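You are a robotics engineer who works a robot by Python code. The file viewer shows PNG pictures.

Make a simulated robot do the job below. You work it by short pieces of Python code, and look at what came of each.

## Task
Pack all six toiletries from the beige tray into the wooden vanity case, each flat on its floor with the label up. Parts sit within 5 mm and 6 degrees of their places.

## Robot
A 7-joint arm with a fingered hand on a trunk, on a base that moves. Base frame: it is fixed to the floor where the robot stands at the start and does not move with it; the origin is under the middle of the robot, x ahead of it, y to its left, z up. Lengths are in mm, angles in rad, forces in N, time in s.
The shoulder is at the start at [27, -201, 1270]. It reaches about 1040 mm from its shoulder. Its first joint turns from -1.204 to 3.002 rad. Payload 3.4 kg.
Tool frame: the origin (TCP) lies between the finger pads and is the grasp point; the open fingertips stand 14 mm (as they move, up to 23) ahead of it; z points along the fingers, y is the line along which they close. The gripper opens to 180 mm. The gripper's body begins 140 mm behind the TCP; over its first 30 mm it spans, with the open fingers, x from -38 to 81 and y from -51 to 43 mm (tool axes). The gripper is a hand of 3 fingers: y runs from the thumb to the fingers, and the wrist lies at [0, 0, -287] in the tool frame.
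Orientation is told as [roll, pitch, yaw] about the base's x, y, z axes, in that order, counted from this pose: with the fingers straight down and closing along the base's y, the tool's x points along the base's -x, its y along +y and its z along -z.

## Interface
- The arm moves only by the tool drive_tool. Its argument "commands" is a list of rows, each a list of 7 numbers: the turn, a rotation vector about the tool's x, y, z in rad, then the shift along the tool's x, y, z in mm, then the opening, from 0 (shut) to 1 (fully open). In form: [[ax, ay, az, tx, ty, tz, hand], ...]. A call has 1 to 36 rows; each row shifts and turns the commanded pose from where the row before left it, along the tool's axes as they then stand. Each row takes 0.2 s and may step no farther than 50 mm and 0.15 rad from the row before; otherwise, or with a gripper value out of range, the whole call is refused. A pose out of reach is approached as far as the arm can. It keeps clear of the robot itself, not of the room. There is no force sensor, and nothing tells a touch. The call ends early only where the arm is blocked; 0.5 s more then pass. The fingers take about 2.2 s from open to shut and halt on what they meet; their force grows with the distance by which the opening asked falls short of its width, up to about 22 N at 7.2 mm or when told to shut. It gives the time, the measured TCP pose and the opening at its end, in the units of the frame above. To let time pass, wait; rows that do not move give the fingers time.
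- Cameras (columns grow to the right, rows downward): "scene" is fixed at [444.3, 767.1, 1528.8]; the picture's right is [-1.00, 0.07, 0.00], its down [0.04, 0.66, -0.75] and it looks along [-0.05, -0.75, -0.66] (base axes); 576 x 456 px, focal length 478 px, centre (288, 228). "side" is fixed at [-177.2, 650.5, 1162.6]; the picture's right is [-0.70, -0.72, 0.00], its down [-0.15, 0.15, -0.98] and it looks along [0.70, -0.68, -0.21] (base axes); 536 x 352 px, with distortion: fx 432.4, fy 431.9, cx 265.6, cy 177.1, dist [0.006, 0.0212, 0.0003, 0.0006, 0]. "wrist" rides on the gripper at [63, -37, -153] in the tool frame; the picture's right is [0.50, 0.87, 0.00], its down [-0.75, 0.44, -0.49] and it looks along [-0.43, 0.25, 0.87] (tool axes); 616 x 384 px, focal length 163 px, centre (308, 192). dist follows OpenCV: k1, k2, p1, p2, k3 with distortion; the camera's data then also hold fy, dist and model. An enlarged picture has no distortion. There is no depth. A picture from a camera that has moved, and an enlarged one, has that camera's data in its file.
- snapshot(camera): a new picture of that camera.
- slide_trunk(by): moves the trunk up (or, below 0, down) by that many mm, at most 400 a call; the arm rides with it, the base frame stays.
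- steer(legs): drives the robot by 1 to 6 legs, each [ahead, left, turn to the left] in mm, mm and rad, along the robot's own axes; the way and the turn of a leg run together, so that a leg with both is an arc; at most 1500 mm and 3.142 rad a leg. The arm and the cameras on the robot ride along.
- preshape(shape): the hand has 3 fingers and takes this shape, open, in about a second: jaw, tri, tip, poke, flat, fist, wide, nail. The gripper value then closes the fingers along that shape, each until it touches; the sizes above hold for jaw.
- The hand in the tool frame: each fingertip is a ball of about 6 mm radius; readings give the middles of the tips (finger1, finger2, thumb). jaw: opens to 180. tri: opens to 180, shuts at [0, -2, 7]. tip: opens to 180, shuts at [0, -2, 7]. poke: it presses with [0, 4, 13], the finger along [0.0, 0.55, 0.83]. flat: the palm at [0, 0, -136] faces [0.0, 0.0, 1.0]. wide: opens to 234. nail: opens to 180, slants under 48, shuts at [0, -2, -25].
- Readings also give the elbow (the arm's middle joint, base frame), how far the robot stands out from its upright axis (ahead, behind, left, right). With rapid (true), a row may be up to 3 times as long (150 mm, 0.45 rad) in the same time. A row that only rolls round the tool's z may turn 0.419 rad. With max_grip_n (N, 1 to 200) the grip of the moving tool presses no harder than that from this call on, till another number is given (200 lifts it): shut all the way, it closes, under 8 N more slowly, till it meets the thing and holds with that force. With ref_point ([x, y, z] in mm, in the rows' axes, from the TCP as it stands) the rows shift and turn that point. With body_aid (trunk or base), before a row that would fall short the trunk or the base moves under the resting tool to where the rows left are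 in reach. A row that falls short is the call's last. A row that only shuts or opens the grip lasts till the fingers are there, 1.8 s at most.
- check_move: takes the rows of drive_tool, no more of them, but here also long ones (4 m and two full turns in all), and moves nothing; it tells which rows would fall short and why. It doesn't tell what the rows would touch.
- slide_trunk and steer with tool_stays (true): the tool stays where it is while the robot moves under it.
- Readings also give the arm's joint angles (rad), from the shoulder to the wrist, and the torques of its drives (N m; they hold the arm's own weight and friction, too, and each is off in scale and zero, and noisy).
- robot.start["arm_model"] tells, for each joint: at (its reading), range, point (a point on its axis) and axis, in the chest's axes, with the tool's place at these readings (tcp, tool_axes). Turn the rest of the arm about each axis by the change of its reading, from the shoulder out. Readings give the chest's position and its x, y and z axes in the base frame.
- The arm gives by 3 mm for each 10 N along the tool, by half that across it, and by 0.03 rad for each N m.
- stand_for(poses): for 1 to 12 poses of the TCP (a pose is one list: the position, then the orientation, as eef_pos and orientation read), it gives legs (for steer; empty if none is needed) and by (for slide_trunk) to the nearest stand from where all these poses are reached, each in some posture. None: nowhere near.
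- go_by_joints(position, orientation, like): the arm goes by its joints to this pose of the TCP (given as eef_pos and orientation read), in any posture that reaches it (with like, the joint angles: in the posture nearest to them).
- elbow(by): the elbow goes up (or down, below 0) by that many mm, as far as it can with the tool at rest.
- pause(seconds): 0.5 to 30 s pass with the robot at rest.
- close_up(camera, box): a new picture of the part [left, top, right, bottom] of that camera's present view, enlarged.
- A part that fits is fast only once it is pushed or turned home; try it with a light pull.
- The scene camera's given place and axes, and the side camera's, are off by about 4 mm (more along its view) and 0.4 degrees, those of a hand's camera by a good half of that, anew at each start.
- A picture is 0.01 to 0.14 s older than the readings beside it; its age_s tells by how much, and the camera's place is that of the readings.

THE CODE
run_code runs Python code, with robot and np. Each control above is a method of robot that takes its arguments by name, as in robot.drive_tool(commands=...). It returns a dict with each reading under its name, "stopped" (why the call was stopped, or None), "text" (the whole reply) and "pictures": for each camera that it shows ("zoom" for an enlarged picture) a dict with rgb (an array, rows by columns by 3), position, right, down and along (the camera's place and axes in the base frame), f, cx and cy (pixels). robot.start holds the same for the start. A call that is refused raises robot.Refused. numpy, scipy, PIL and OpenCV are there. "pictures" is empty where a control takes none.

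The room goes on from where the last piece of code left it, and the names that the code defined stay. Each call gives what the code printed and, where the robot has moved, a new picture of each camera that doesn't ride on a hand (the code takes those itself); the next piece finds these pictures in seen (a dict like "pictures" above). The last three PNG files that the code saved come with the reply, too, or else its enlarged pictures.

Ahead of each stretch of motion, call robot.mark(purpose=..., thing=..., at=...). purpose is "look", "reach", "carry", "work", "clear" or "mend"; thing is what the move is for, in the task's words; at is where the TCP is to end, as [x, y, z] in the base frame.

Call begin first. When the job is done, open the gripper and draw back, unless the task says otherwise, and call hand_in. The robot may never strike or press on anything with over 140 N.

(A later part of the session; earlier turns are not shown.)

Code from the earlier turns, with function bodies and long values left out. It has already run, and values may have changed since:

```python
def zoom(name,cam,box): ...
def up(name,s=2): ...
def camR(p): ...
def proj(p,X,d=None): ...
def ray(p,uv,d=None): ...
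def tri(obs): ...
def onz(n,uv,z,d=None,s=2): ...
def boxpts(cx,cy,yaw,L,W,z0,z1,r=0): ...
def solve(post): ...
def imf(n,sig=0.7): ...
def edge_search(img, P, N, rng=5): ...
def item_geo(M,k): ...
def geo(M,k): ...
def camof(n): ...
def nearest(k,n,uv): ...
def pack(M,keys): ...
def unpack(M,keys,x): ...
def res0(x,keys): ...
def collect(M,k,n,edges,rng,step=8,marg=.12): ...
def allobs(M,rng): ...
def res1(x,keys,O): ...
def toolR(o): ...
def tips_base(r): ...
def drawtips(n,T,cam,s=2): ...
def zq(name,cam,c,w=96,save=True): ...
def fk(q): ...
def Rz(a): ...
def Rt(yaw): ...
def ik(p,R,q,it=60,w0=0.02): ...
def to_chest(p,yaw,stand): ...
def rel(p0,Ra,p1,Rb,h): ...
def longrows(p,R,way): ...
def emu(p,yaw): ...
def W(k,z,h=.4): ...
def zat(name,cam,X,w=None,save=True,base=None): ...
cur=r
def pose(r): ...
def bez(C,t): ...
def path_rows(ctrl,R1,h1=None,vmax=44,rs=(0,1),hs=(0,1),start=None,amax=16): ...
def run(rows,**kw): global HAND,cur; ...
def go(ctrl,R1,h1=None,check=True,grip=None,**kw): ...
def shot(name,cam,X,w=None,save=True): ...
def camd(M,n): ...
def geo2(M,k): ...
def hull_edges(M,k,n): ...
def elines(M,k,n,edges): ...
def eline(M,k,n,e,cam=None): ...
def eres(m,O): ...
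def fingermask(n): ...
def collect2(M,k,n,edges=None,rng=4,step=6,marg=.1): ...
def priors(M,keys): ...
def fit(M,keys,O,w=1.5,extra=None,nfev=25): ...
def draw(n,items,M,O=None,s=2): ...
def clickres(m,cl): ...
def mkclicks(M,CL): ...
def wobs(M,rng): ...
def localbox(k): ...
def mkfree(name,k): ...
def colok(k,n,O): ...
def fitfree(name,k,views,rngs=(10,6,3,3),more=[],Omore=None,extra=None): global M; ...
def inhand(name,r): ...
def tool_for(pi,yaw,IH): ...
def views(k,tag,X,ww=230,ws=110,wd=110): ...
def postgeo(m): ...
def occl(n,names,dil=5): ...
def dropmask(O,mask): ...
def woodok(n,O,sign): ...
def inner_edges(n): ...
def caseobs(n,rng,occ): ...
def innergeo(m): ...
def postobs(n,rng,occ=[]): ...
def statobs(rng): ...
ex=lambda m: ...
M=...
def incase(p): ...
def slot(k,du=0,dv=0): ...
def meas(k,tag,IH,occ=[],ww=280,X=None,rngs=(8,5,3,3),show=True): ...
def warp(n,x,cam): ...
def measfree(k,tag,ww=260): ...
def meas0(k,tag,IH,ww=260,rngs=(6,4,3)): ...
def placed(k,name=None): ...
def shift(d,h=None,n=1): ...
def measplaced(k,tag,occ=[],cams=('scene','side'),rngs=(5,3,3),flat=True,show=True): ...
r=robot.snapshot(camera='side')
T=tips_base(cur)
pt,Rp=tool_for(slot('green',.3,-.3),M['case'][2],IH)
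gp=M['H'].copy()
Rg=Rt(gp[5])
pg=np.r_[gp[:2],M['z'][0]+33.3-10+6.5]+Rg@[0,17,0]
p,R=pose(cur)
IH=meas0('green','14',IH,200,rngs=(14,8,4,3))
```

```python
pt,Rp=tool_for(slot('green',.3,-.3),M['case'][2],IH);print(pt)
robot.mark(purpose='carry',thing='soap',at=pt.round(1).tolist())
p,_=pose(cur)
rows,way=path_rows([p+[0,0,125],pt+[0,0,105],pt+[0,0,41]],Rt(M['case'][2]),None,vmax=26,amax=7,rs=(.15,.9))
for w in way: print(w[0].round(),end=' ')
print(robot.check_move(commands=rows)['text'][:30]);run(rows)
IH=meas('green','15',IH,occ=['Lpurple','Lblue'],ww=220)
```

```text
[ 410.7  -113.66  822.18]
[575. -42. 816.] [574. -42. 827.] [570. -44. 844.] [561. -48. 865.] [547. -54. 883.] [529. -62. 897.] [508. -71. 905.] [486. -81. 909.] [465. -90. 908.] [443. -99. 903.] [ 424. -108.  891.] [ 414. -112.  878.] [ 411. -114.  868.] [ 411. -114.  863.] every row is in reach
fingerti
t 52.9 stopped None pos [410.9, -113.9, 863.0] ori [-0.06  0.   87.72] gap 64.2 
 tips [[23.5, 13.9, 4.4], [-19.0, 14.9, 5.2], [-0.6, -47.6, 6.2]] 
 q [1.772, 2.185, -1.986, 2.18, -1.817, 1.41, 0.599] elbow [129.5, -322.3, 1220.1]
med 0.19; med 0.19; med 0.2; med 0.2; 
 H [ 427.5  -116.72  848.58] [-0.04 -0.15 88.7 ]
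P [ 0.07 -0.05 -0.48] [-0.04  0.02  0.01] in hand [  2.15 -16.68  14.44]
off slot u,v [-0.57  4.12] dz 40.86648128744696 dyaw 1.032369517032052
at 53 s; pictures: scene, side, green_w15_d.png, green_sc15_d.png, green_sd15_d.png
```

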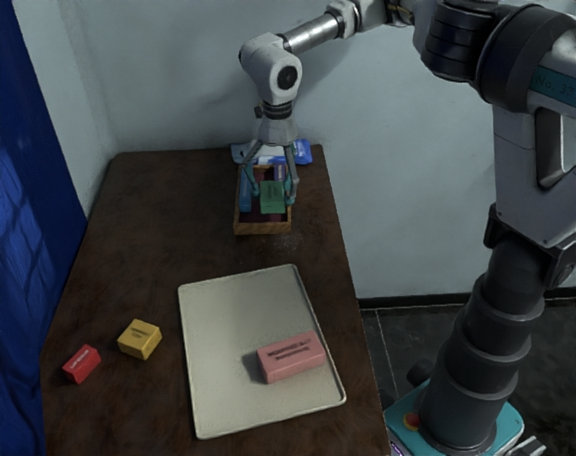

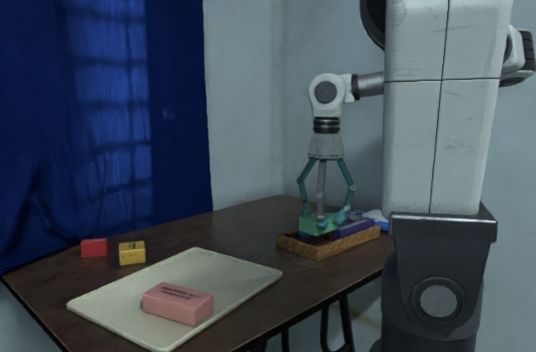

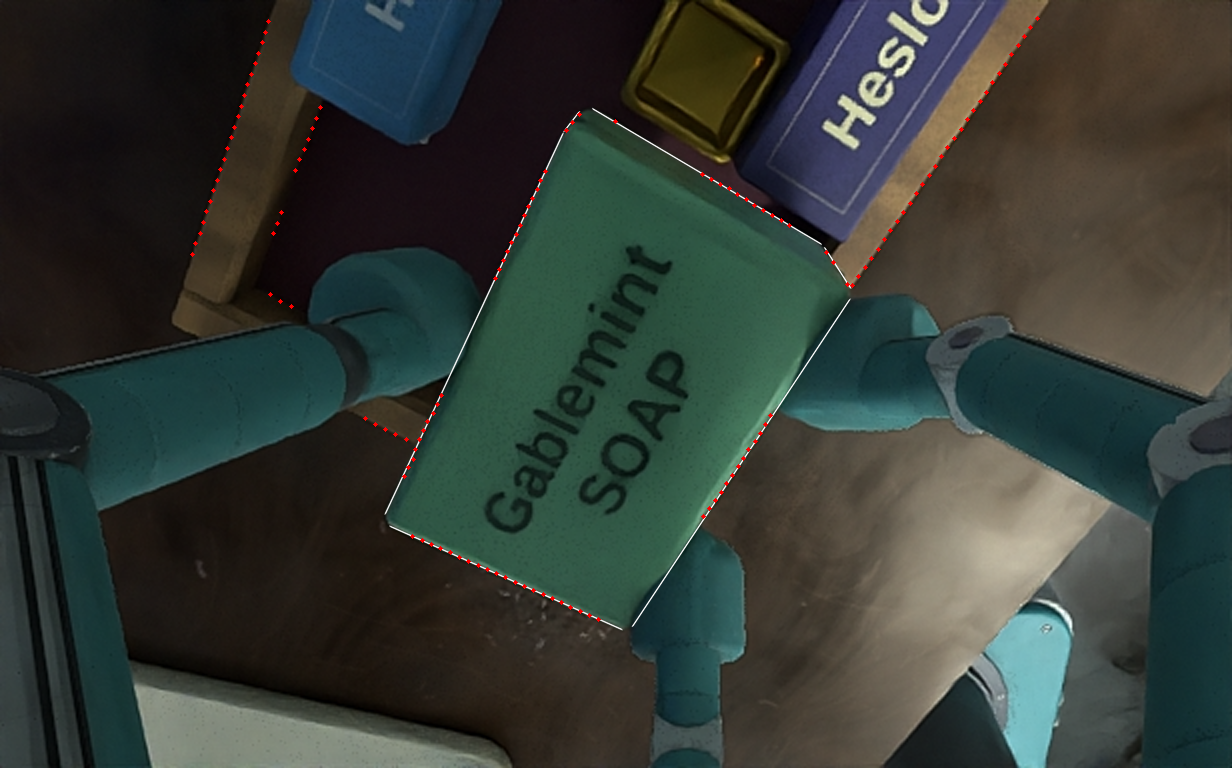

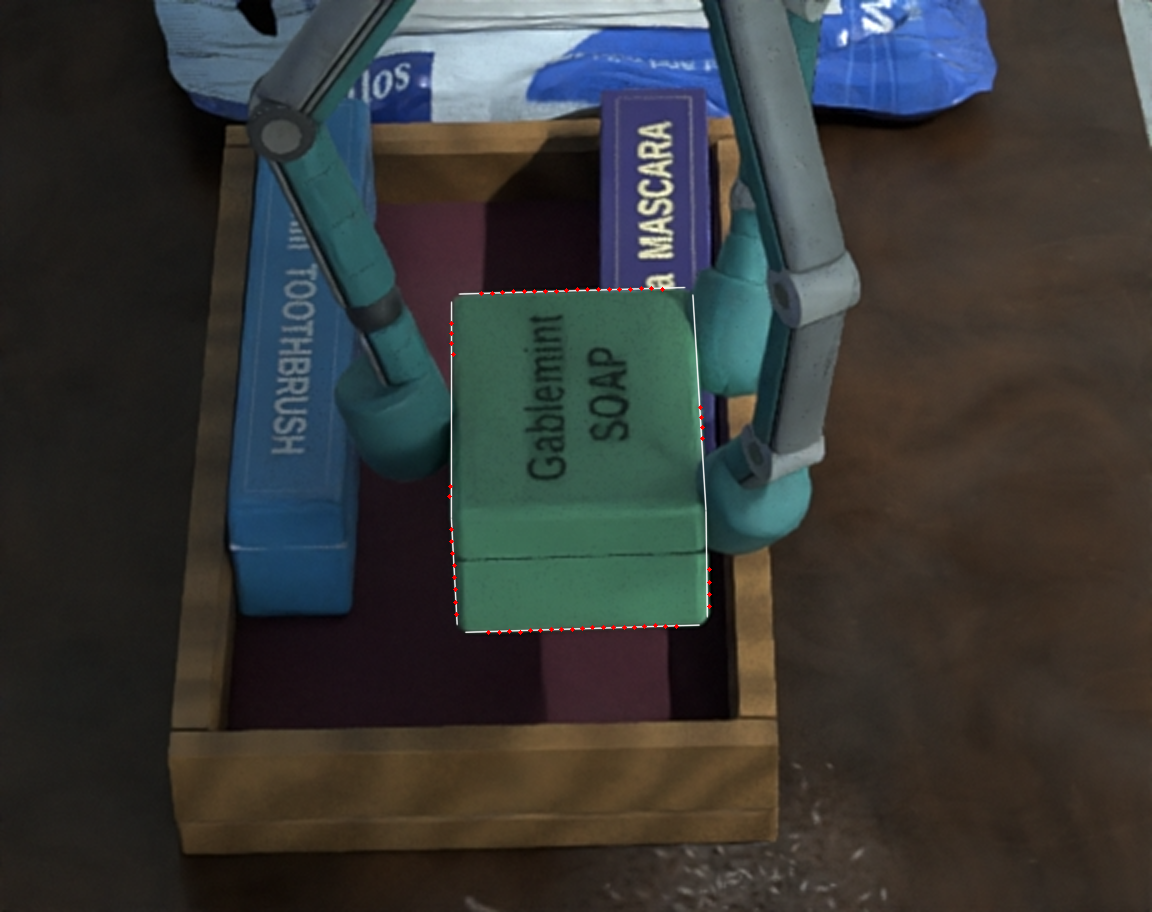

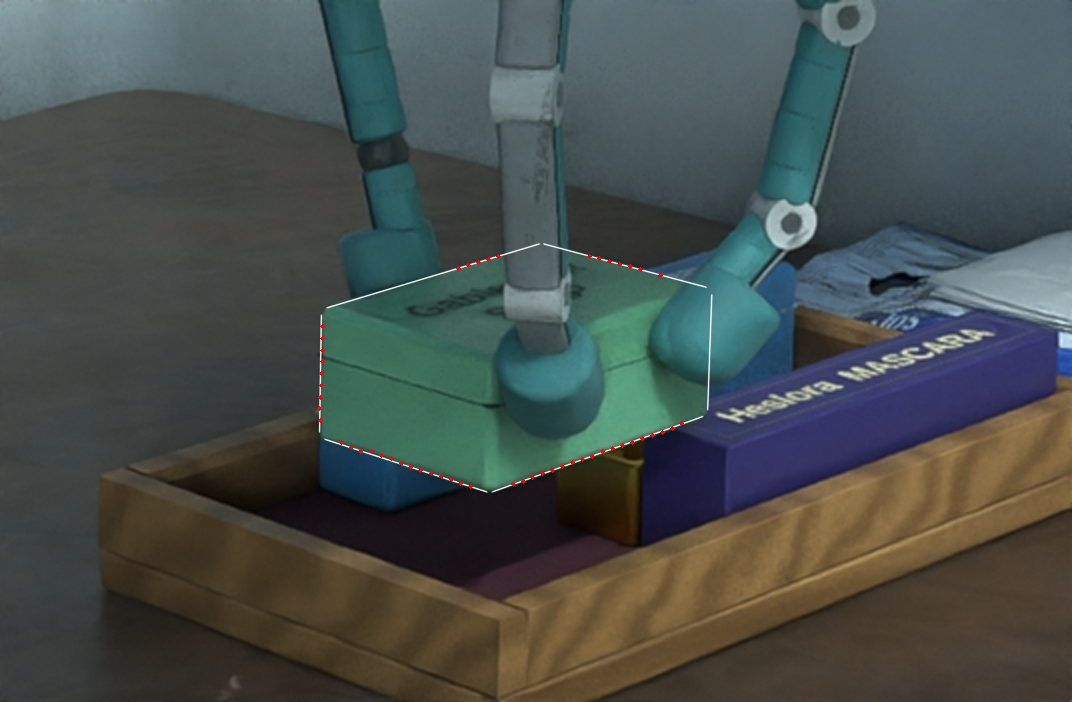

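```python
IH=meas('green','15b',IH,occ=['Lpurple','Lblue'],ww=220,show=False,rngs=(6,4,3))
pt,Rp=tool_for(slot('green',.0,-.3),M['case'][2],IH);p,_=pose(cur)
go([np.r_[pt[:2],p[2]-1],np.r_[pt[:2],p[2]-3],pt+[0,0,25]],Rp,None,vmax=6,amax=3,rs=(0,.4),grip=11);
IH=meas('green','16',IH,occ=['Lpurple','Lblue'],ww=220,rngs=(6,4,3))
```

```text
med 0.18; med 0.2; med 0.2; 
 H [ 427.53 -116.76  848.53] [-0.17 -0.13 88.65]
P [ 0.04 -0.07 -0.44] [-0.03  0.01  0.02] in hand [  2.2  -16.72  14.48]
off slot u,v [-0.61  4.15] dz 40.82501532310505 dyaw 0.9880318617011454
t 54.3 stopped None pos [405.6, -112.6, 846.6] ori [ 0.06  0.   86.69] gap 65.1 
 tips [[26.2, 17.0, 5.6], [-21.3, 15.8, 5.0], [-0.3, -45.7, 5.8]] 
 q [1.789, 2.183, -2.046, 2.173, -1.852, 1.377, 0.623] elbow [126.5, -322.2, 1215.1]
med 0.19; med 0.2; med 0.22; 
 H [ 422.94 -114.91  832.2 ] [-0.23 -0.85 86.46]
P [ 0.02 -0.02 -0.22] [-0.02  0.03 -0.01] in hand [  1.3  -17.46  14.38]
off slot u,v [ 1.05 -0.51] dz 24.49472333809797 dyaw -1.2015928984044848
at 54 s; pictures: scene, side, green_w16_d.png, green_sc16_d.png, green_sd16_d.png
```

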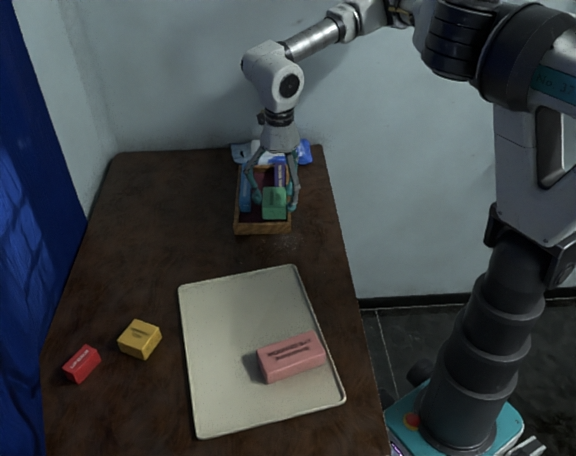

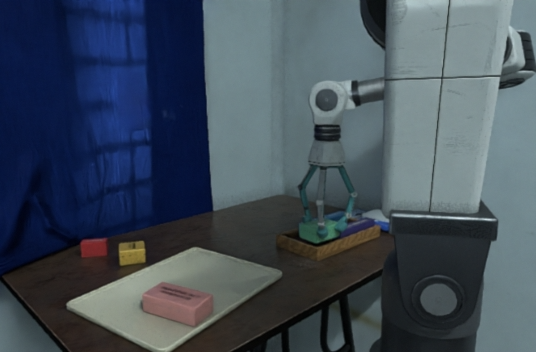

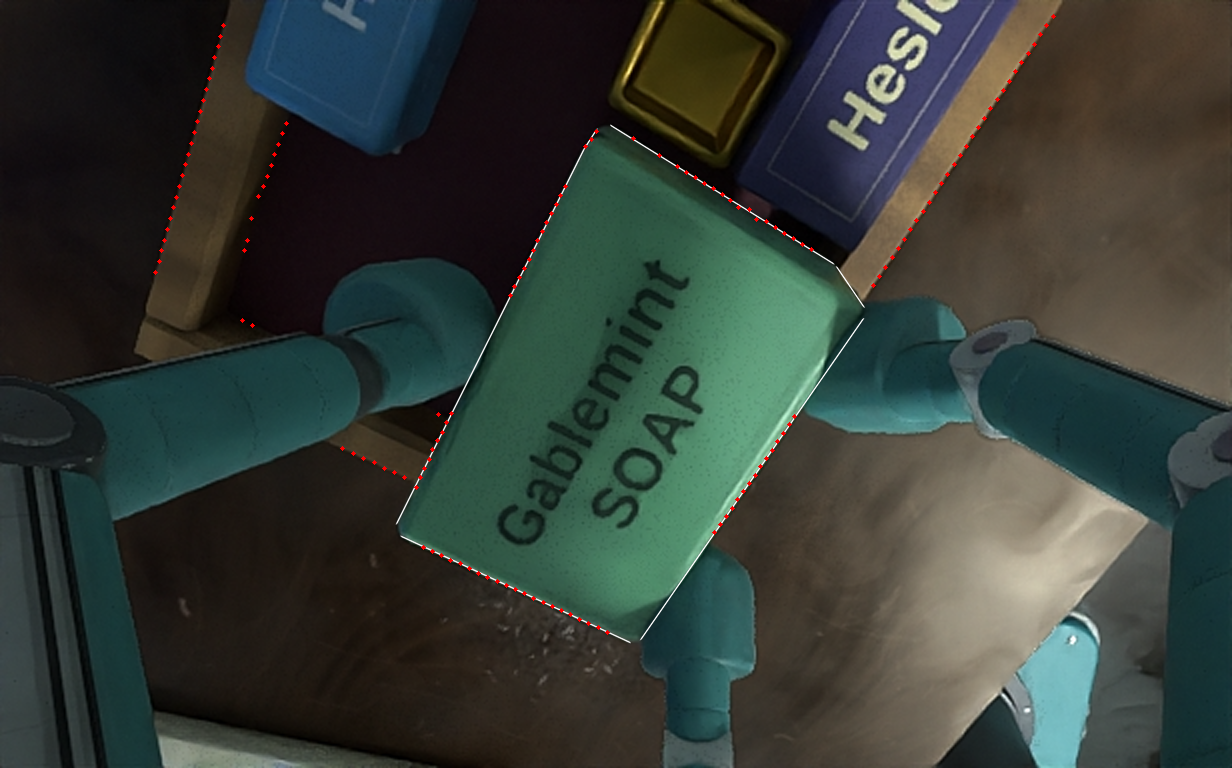

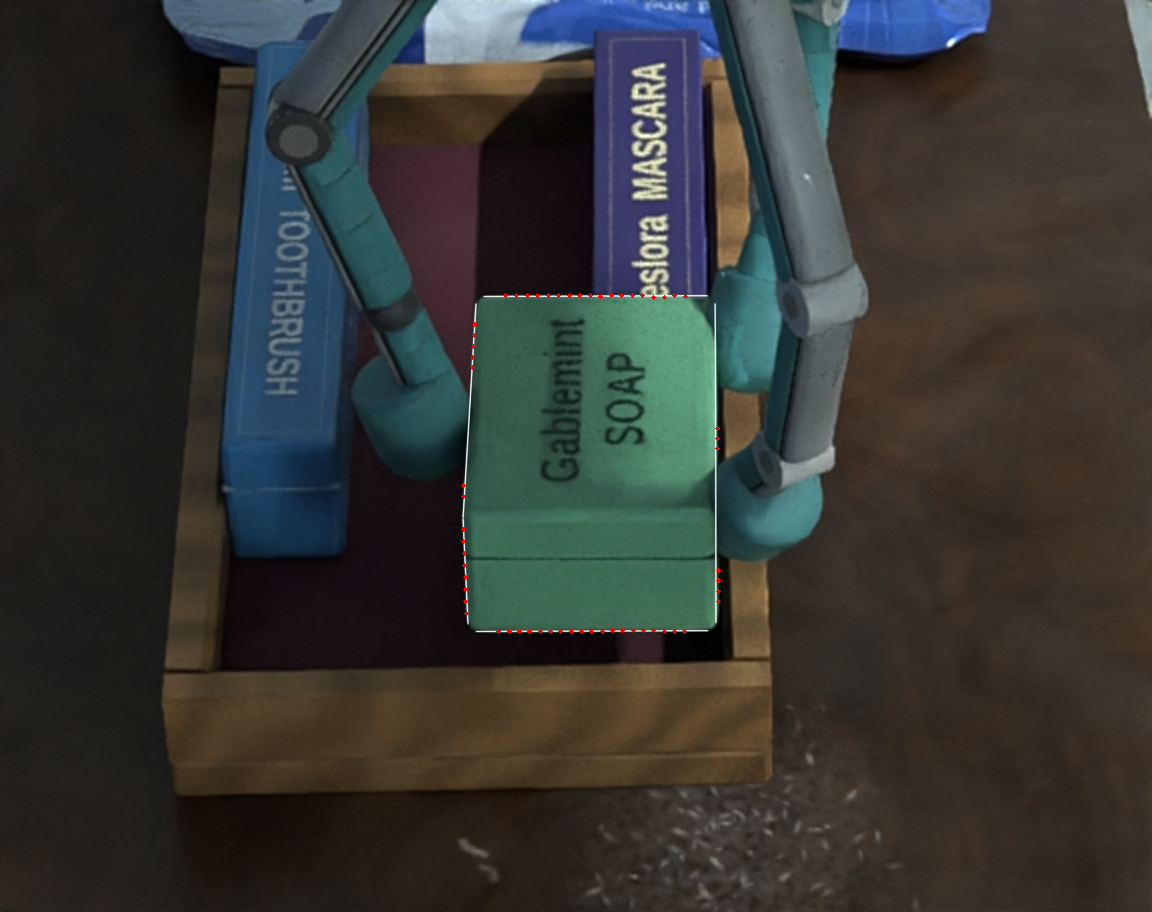

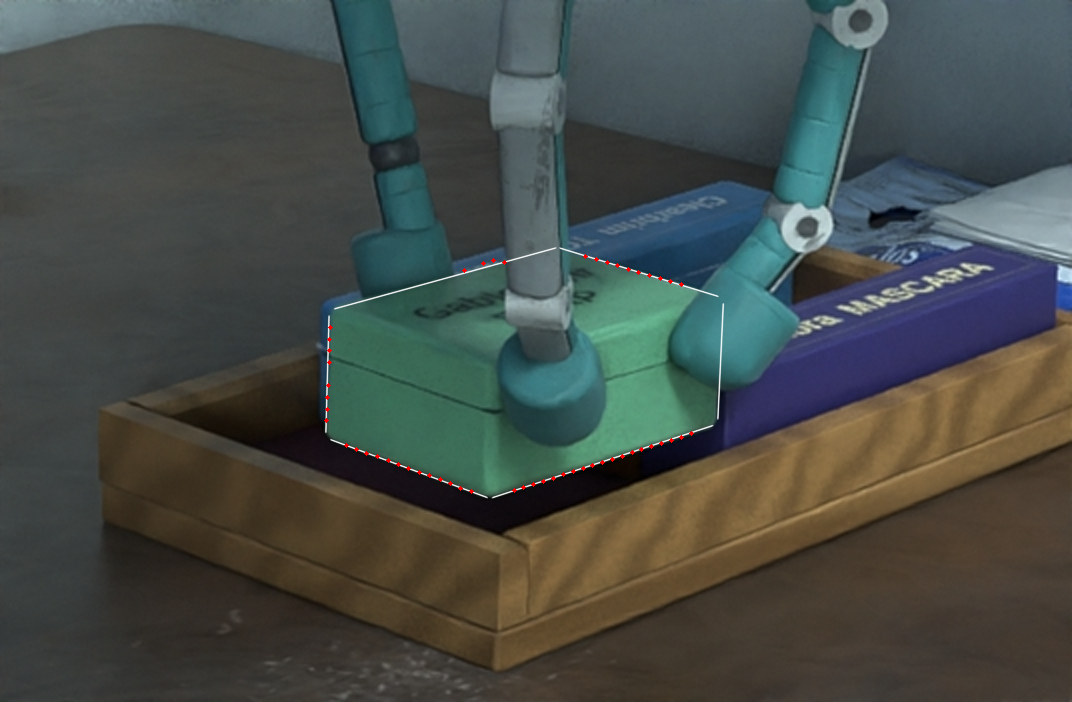

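```python
pt,Rp=tool_for(slot('green',.0,.0),M['case'][2],IH);p,_=pose(cur)
go([np.r_[pt[:2],p[2]-1],np.r_[pt[:2],p[2]-2],pt+[0,0,3]],Rp,None,vmax=5,amax=2.5,rs=(0,.3));
IH=meas('green','17',IH,occ=['Lpurple','Lblue'],ww=220,rngs=(5,3,3))
```

```text
t 55.9 stopped None pos [407.0, -113.7, 826.0] ori [ 0.11  0.92 87.72] gap 65.1 
 tips [[26.2, 17.0, 5.6], [-21.3, 15.8, 5.0], [-0.3, -45.7, 5.8]] 
 q [1.785, 2.154, -2.1, 2.154, -1.888, 1.337, 0.632] elbow [141.4, -323.6, 1214.0]
med 0.21; med 0.17; med 0.16; 
 H [ 424.16 -116.05  811.34] [-0.05 -0.52 87.51]
P [-0.86 -0.77  0.34] [-0.09  0.1   0.08] in hand [  1.43 -17.27  14.65]
off slot u,v [-0.05  0.76] dz 3.626580735061225 dyaw -0.1541004729089721
at 56 s; pictures: scene, side, green_w17_d.png, green_sc17_d.png, green_sd17_d.png
```

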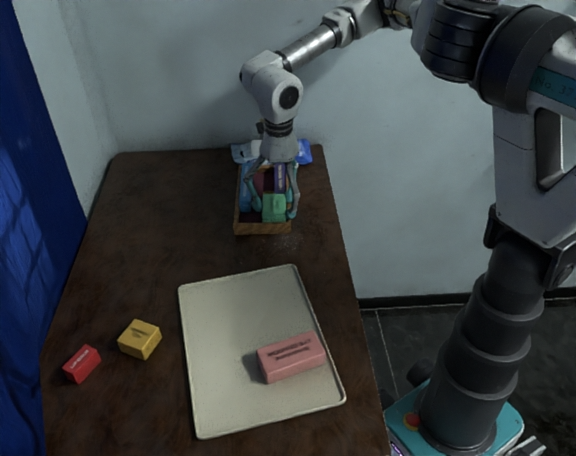

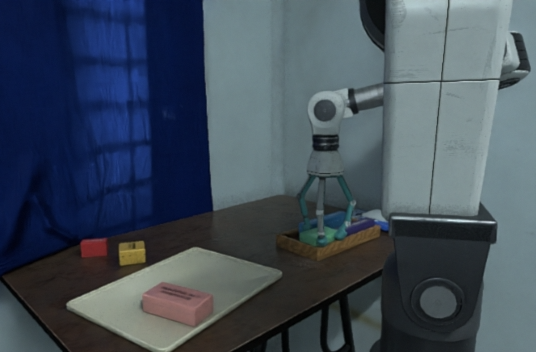

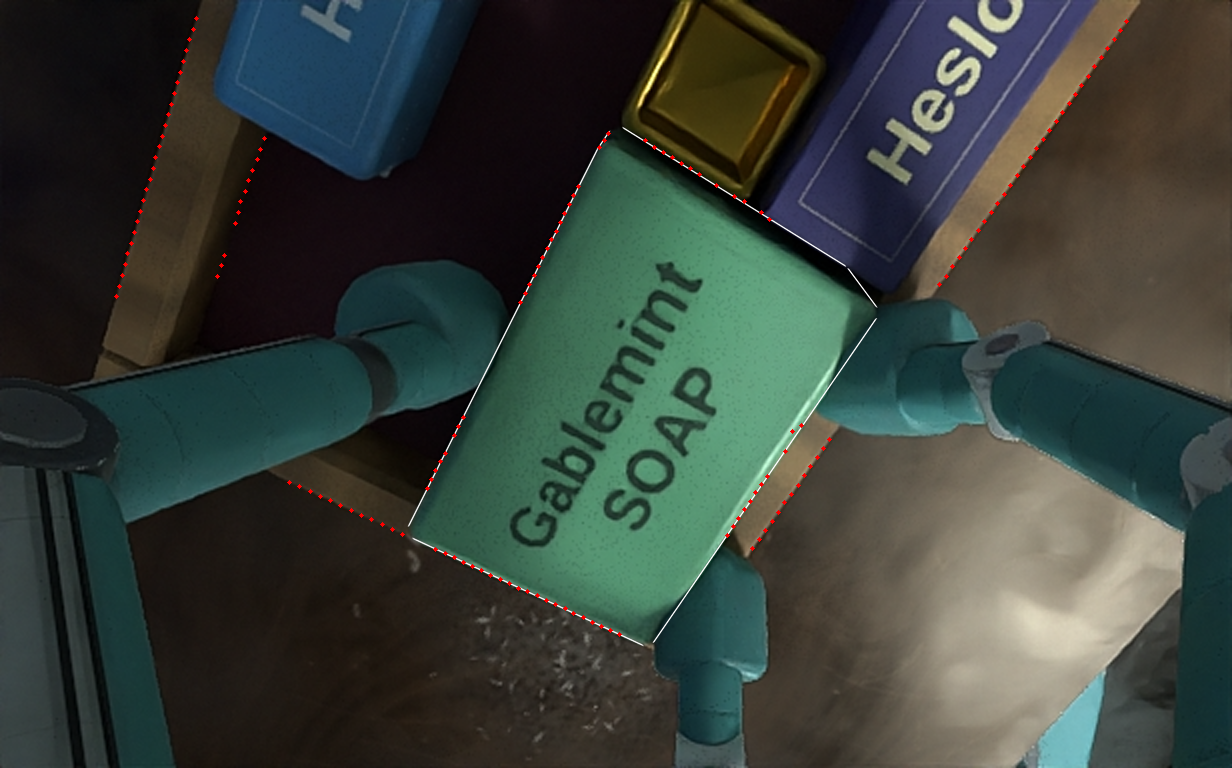

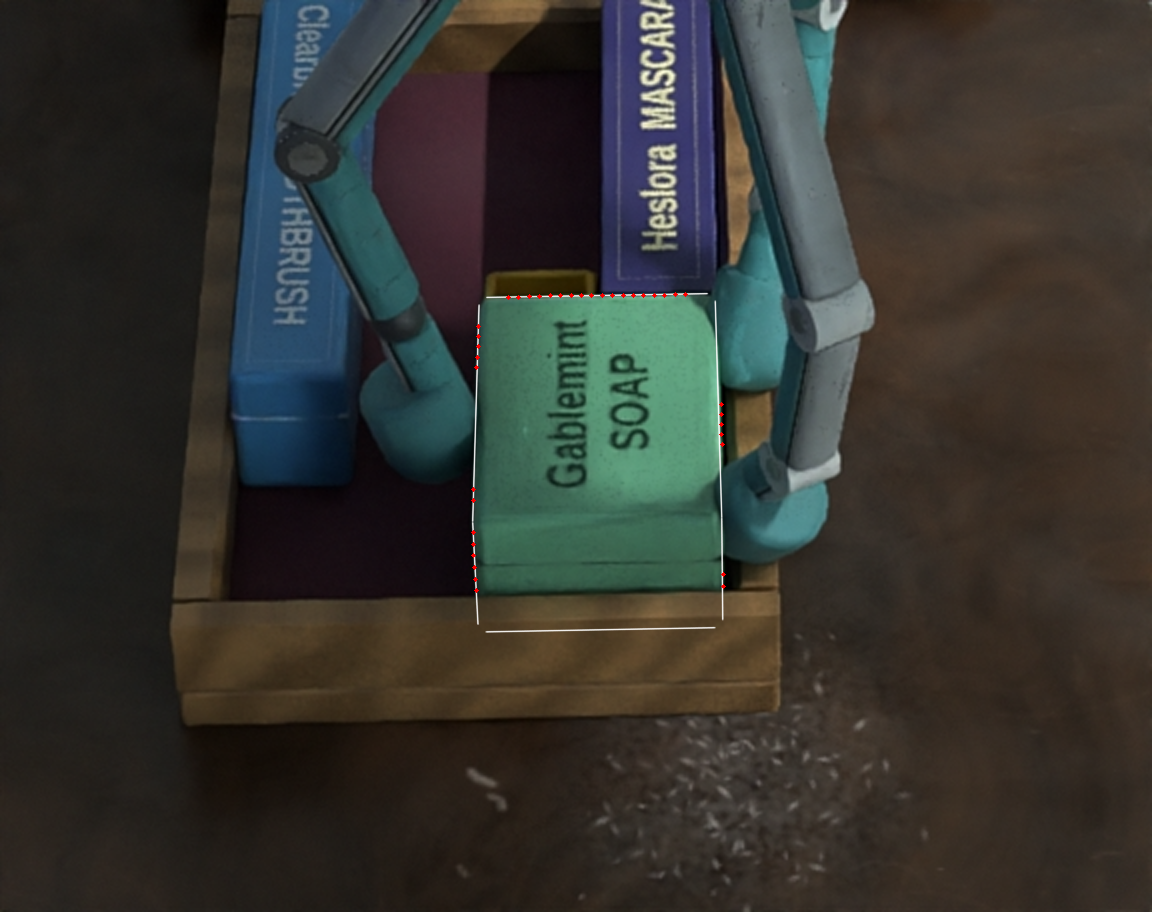

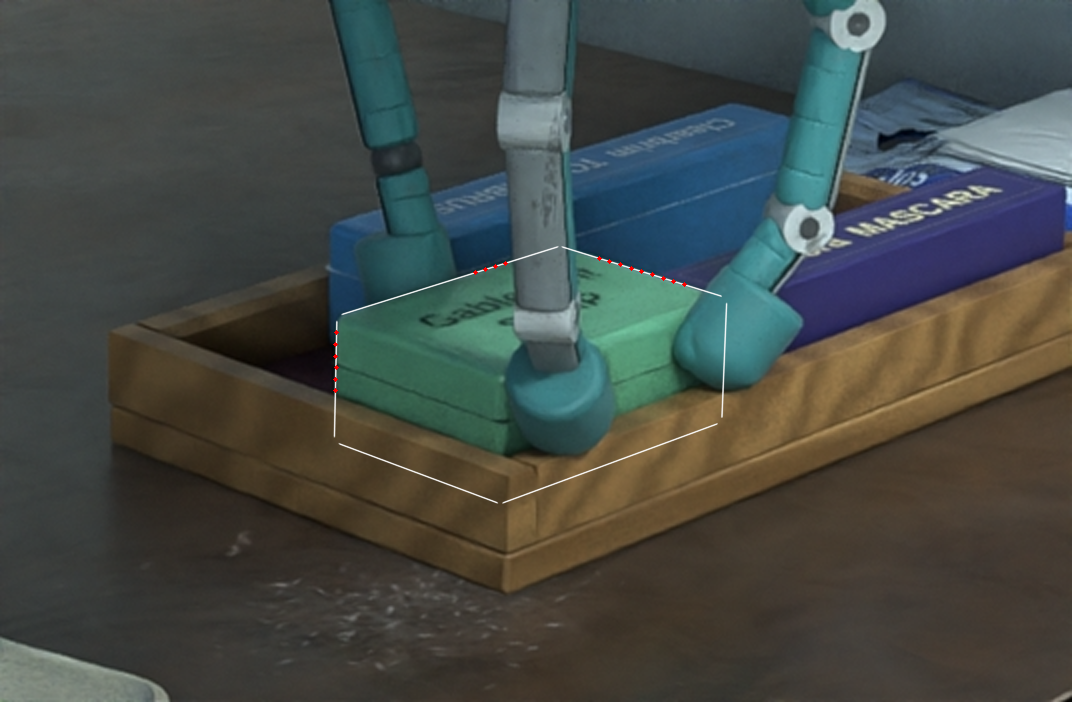

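```python
run(shift([-1.4,0.3,-2.6],n=2))
IH=meas('green','18',IH,occ=['Lpurple','Lblue'],ww=220,rngs=(4,3),show=False)
placed('green','H')
p,R=pose(cur)
robot.mark(purpose='clear',thing='soap',at=(p+[0,0,40]).round(1).tolist())
run([[0,0,0,0,0,0,0.52]])
measplaced('green','19',cams=('scene','side','wrist'))
```

```text
t 56.7 stopped None pos [406.1, -114.1, 823.7] ori [ 0.11  0.92 87.72] gap 65.1 
 tips [[26.2, 17.0, 5.6], [-21.3, 15.8, 5.0], [-0.3, -45.7, 5.8]] 
 q [1.784, 2.154, -2.108, 2.155, -1.894, 1.328, 0.634] elbow [141.4, -323.6, 1214.0]
med 0.22; med 0.3; 
 H [ 422.72 -115.62  808.54] [-0.36  0.32 87.65]
P [-0.04  0.14 -0.14] [0.01 0.02 0.01] in hand [  0.62 -16.7   15.14]
off slot u,v [ 0.33 -0.7 ] dz 0.8340541018948215 dyaw -0.012353604102699478
t 58.5 stopped None pos [405.8, -114.3, 824.7] ori [ 0.06  0.8  87.89] gap 90.8 
 tips [[45.6, 26.6, 6.9], [-42.6, 24.9, 7.0], [0.7, -53.2, 6.8]] 
 q [1.782, 2.159, -2.101, 2.15, -1.887, 1.33, 0.623] elbow [137.2, -324.4, 1212.9]
med 0.39; med 0.37; med 0.38; 
 green off slot u,v [ 0.54 -0.72] dz 0.99 tilt [-0.    0.08] dyaw 0.12
at 59 s; pictures: scene, side, Lgreen_sc19_d.png, Lgreen_sd19_d.png, Lgreen_w19_d.png
```

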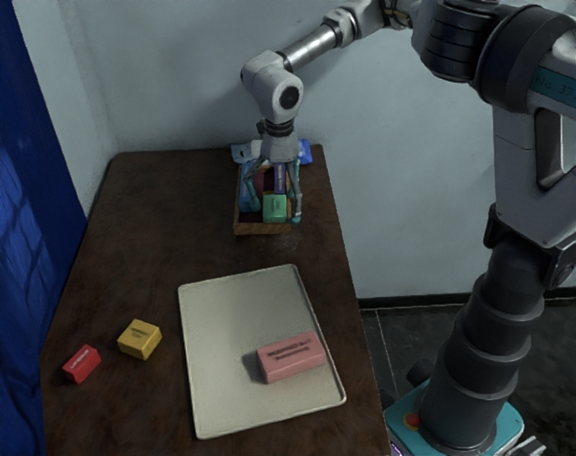

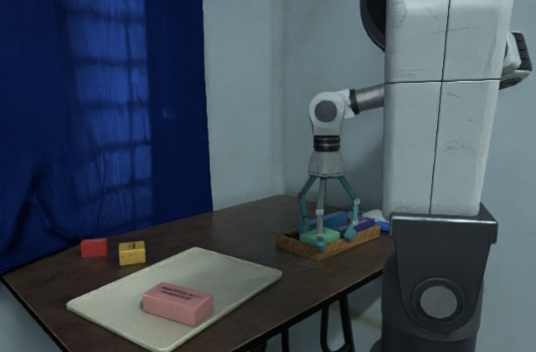

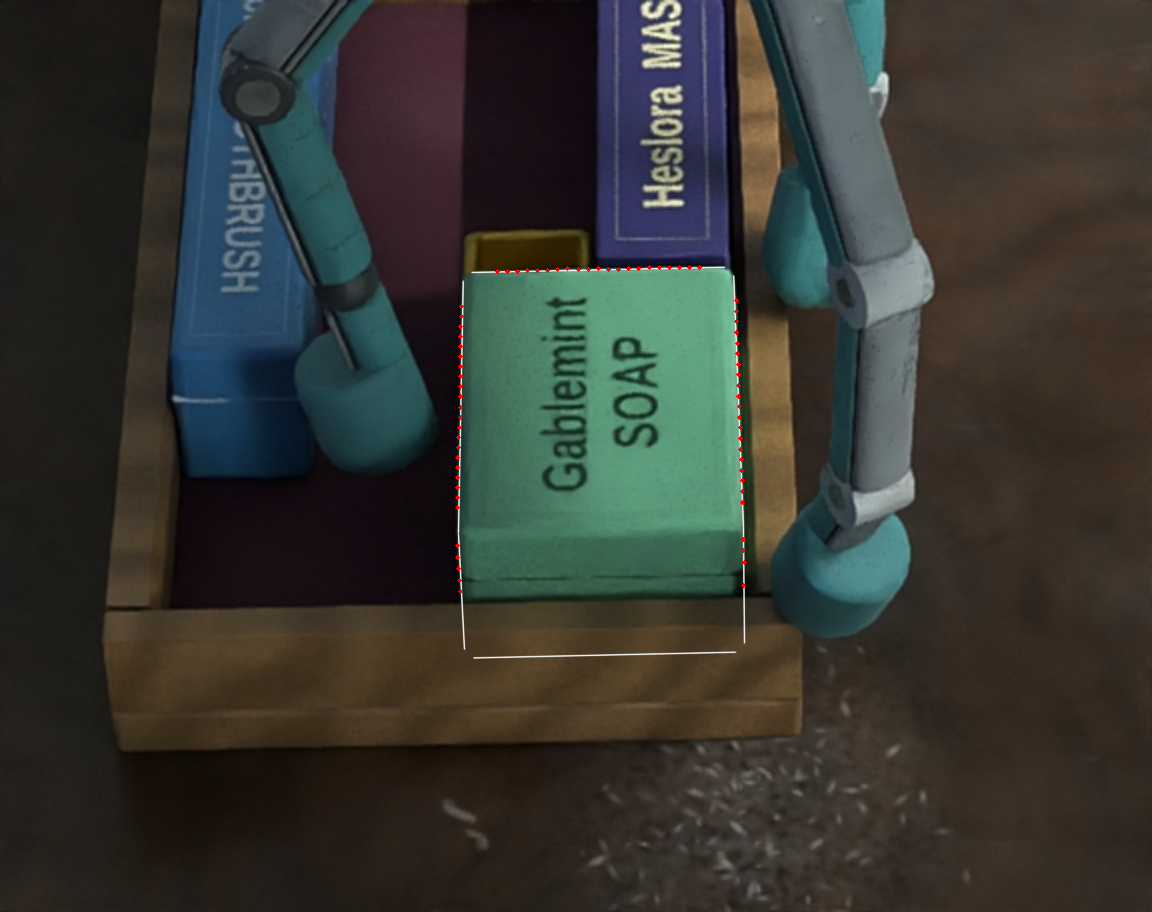

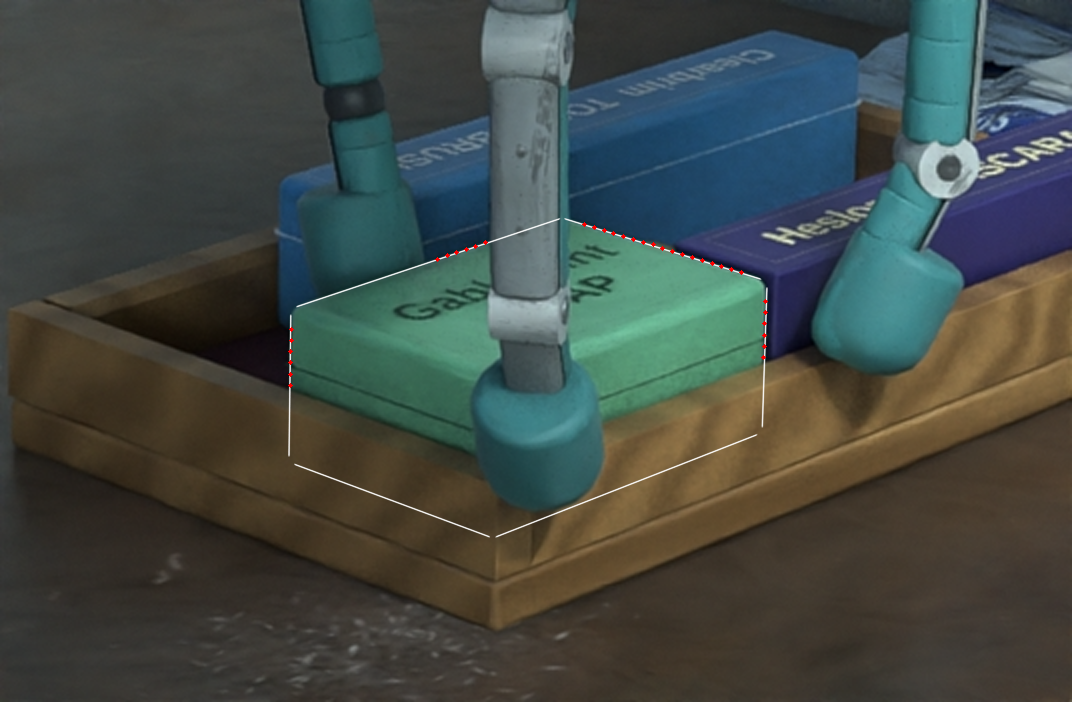

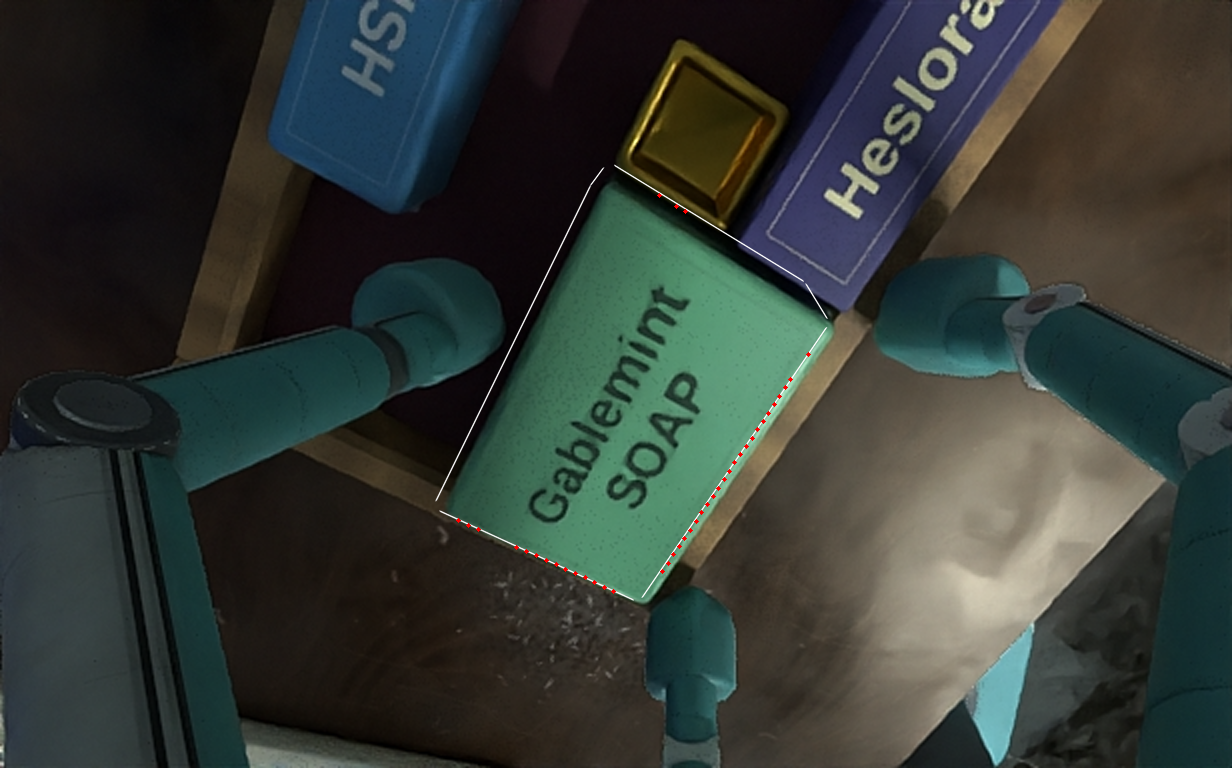

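```python
p,R=pose(cur)
m=M['pink'];Rg=Rt(m[2]+np.pi)
pg=np.array([m[0],m[1],817.0])+Rg@[0,12,0];print(pg)
robot.mark(purpose='reach',thing='eye shadow',at=pg.round(1).tolist())
go([p+[0,0,120],pg+[0,0,130],pg+[0,0,26]],Rg,0.54,rs=(.15,.95),hs=(.25,.85),vmax=42,amax=13);
measfree('pink','20',220)
```

```text
[408.6  292.84 817.  ]
t 62.6 stopped None pos [408.9, 292.2, 839.7] ori [-0.34  0.34 18.74] gap 95.9 
 tips [[46.5, 27.6, 7.8], [-46.7, 26.9, 6.9], [0.2, -55.0, 7.1]] 
 q [1.632, 0.803, -1.991, 2.035, -1.731, 1.215, 3.023] elbow [507.4, -18.1, 1262.0]
med 0.33; med 0.32; med 0.27; 
 H [412.46 281.31 800.78] [  -0.16   -0.01 -161.23]
P [ 0.08  0.27 -0.22] [ 0.04 -0.01  0.01] in hand [ -0.1  -11.23  38.99]
at 63 s; pictures: scene, side, pink_w20_d.png, pink_sc20_d.png, pink_sd20_d.png
```

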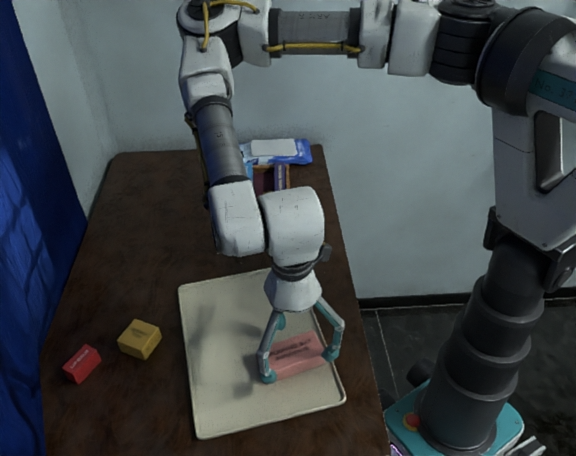

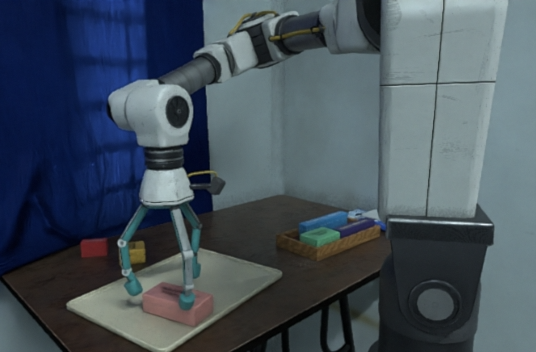

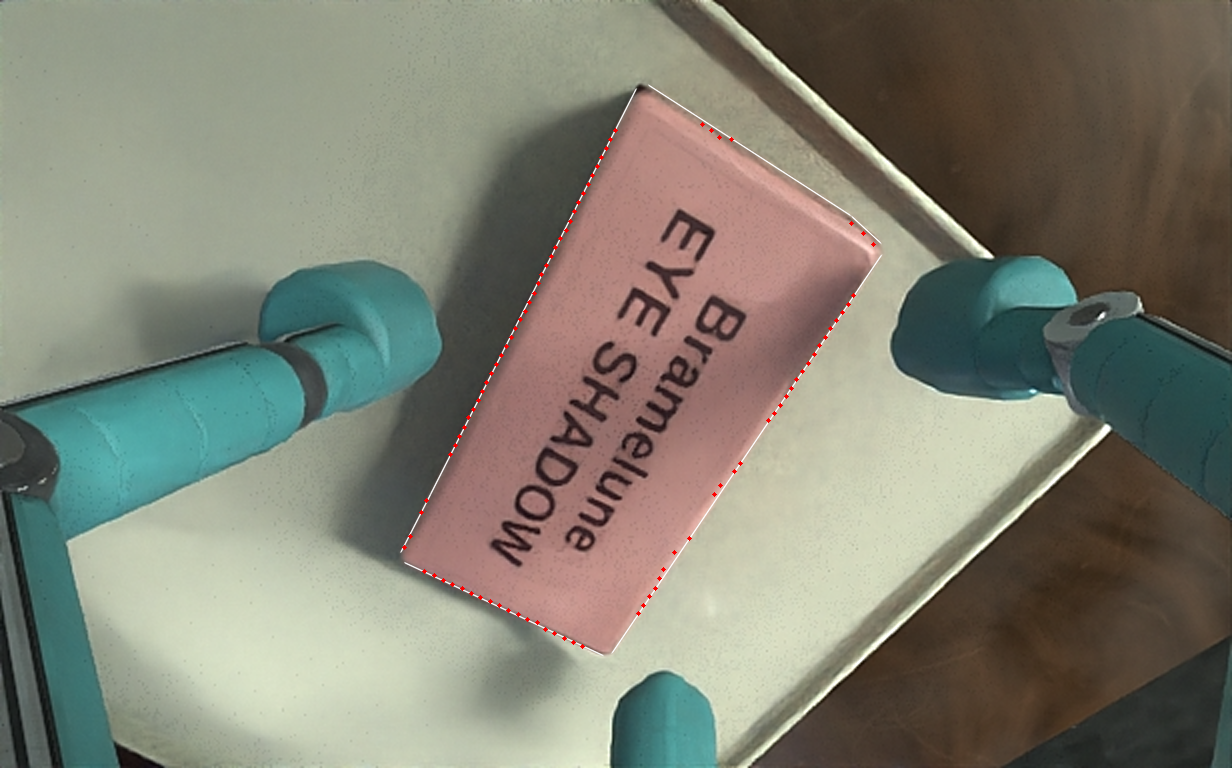

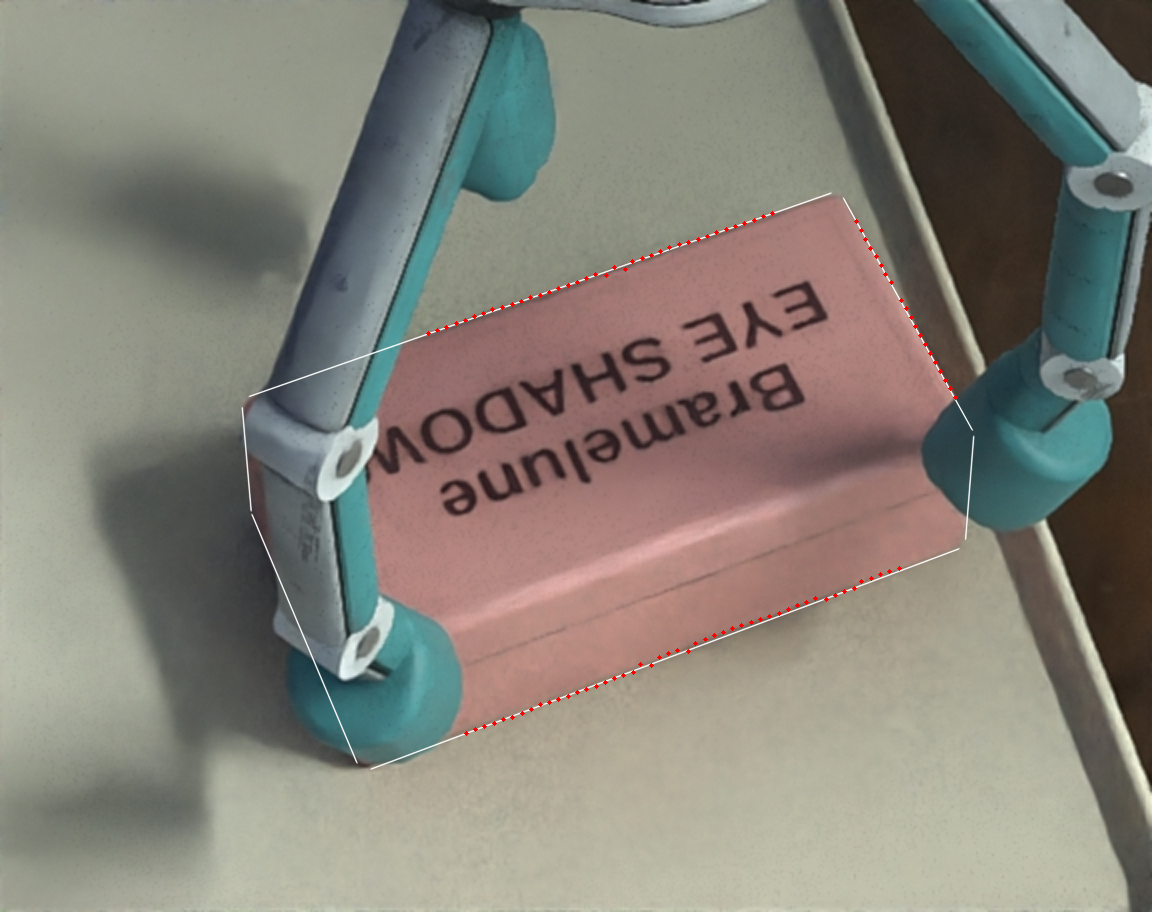

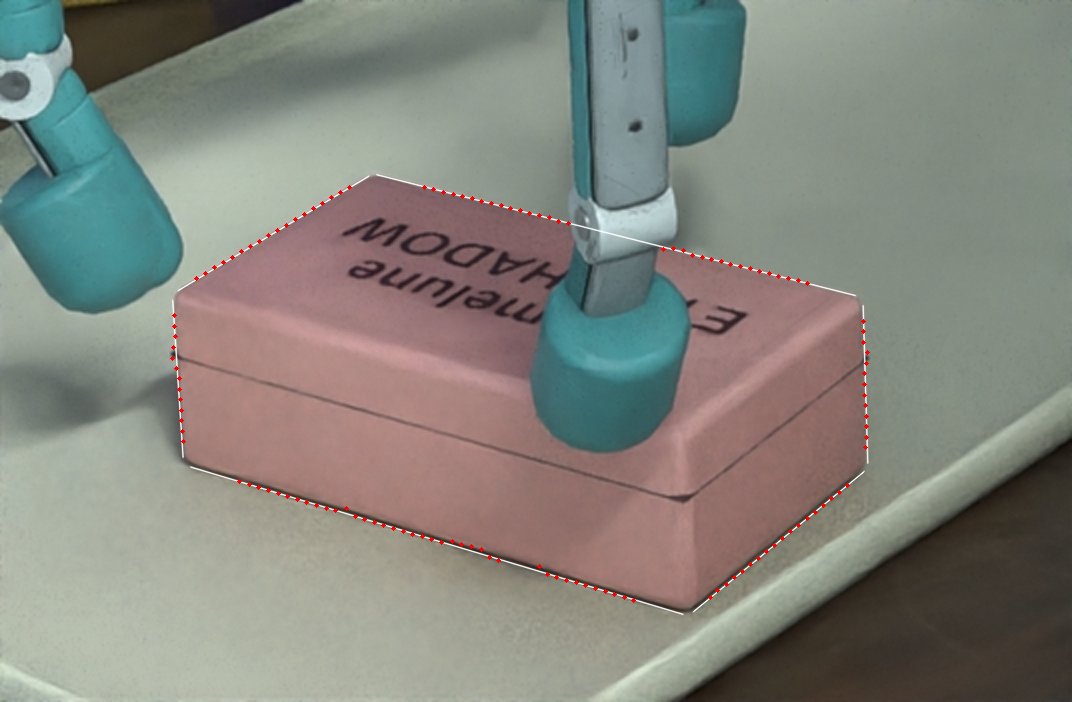

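```python
p,R=pose(cur);M['H'][5]+=np.pi;M['H'][3:5]=0
pg=np.r_[M['H'][:2],816.3]+Rg@[0,11.5,0]
go([np.r_[pg[:2],p[2]-6],pg],Rg,0.51,amax=7);
IH=inhand('H',cur);print(IH[0])
run([[0,0,0,0,0,0,0.0]]*2,max_grip_n=14)
IH=meas0('pink','21',IH,220)
```

```text
t 64.0 stopped None pos [408.5, 292.9, 816.3] ori [ 0.   -0.06 18.74] gap 91.2 
 tips [[45.3, 26.1, 6.8], [-45.1, 25.7, 7.4], [-0.3, -52.2, 7.7]] 
 q [1.511, 0.813, -1.922, 2.016, -1.815, 1.23, 3.023] elbow [506.5, -22.8, 1233.1]
[ -0.01 -12.25  15.52]
t 65.6 stopped None pos [408.3, 292.8, 816.1] ori [ 0.   -0.06 18.74] gap 63.0 
 tips [[22.2, 18.8, 5.3], [-23.3, 20.4, 4.0], [-0.9, -42.2, 7.1]] 
 q [1.511, 0.813, -1.922, 2.016, -1.817, 1.23, 3.023] elbow [506.5, -22.8, 1233.1]
med 0.43; med 0.34; med 0.36; 
 H [412.92 280.52 801.22] [ 1.78 -0.03 18.97]
P [ 0.1  -0.17 -0.24] in hand [ -0.41 -13.11  14.89]
at 66 s; pictures: scene, side, pink_w21_d.png, pink_sc21_d.png, pink_sd21_d.png
```

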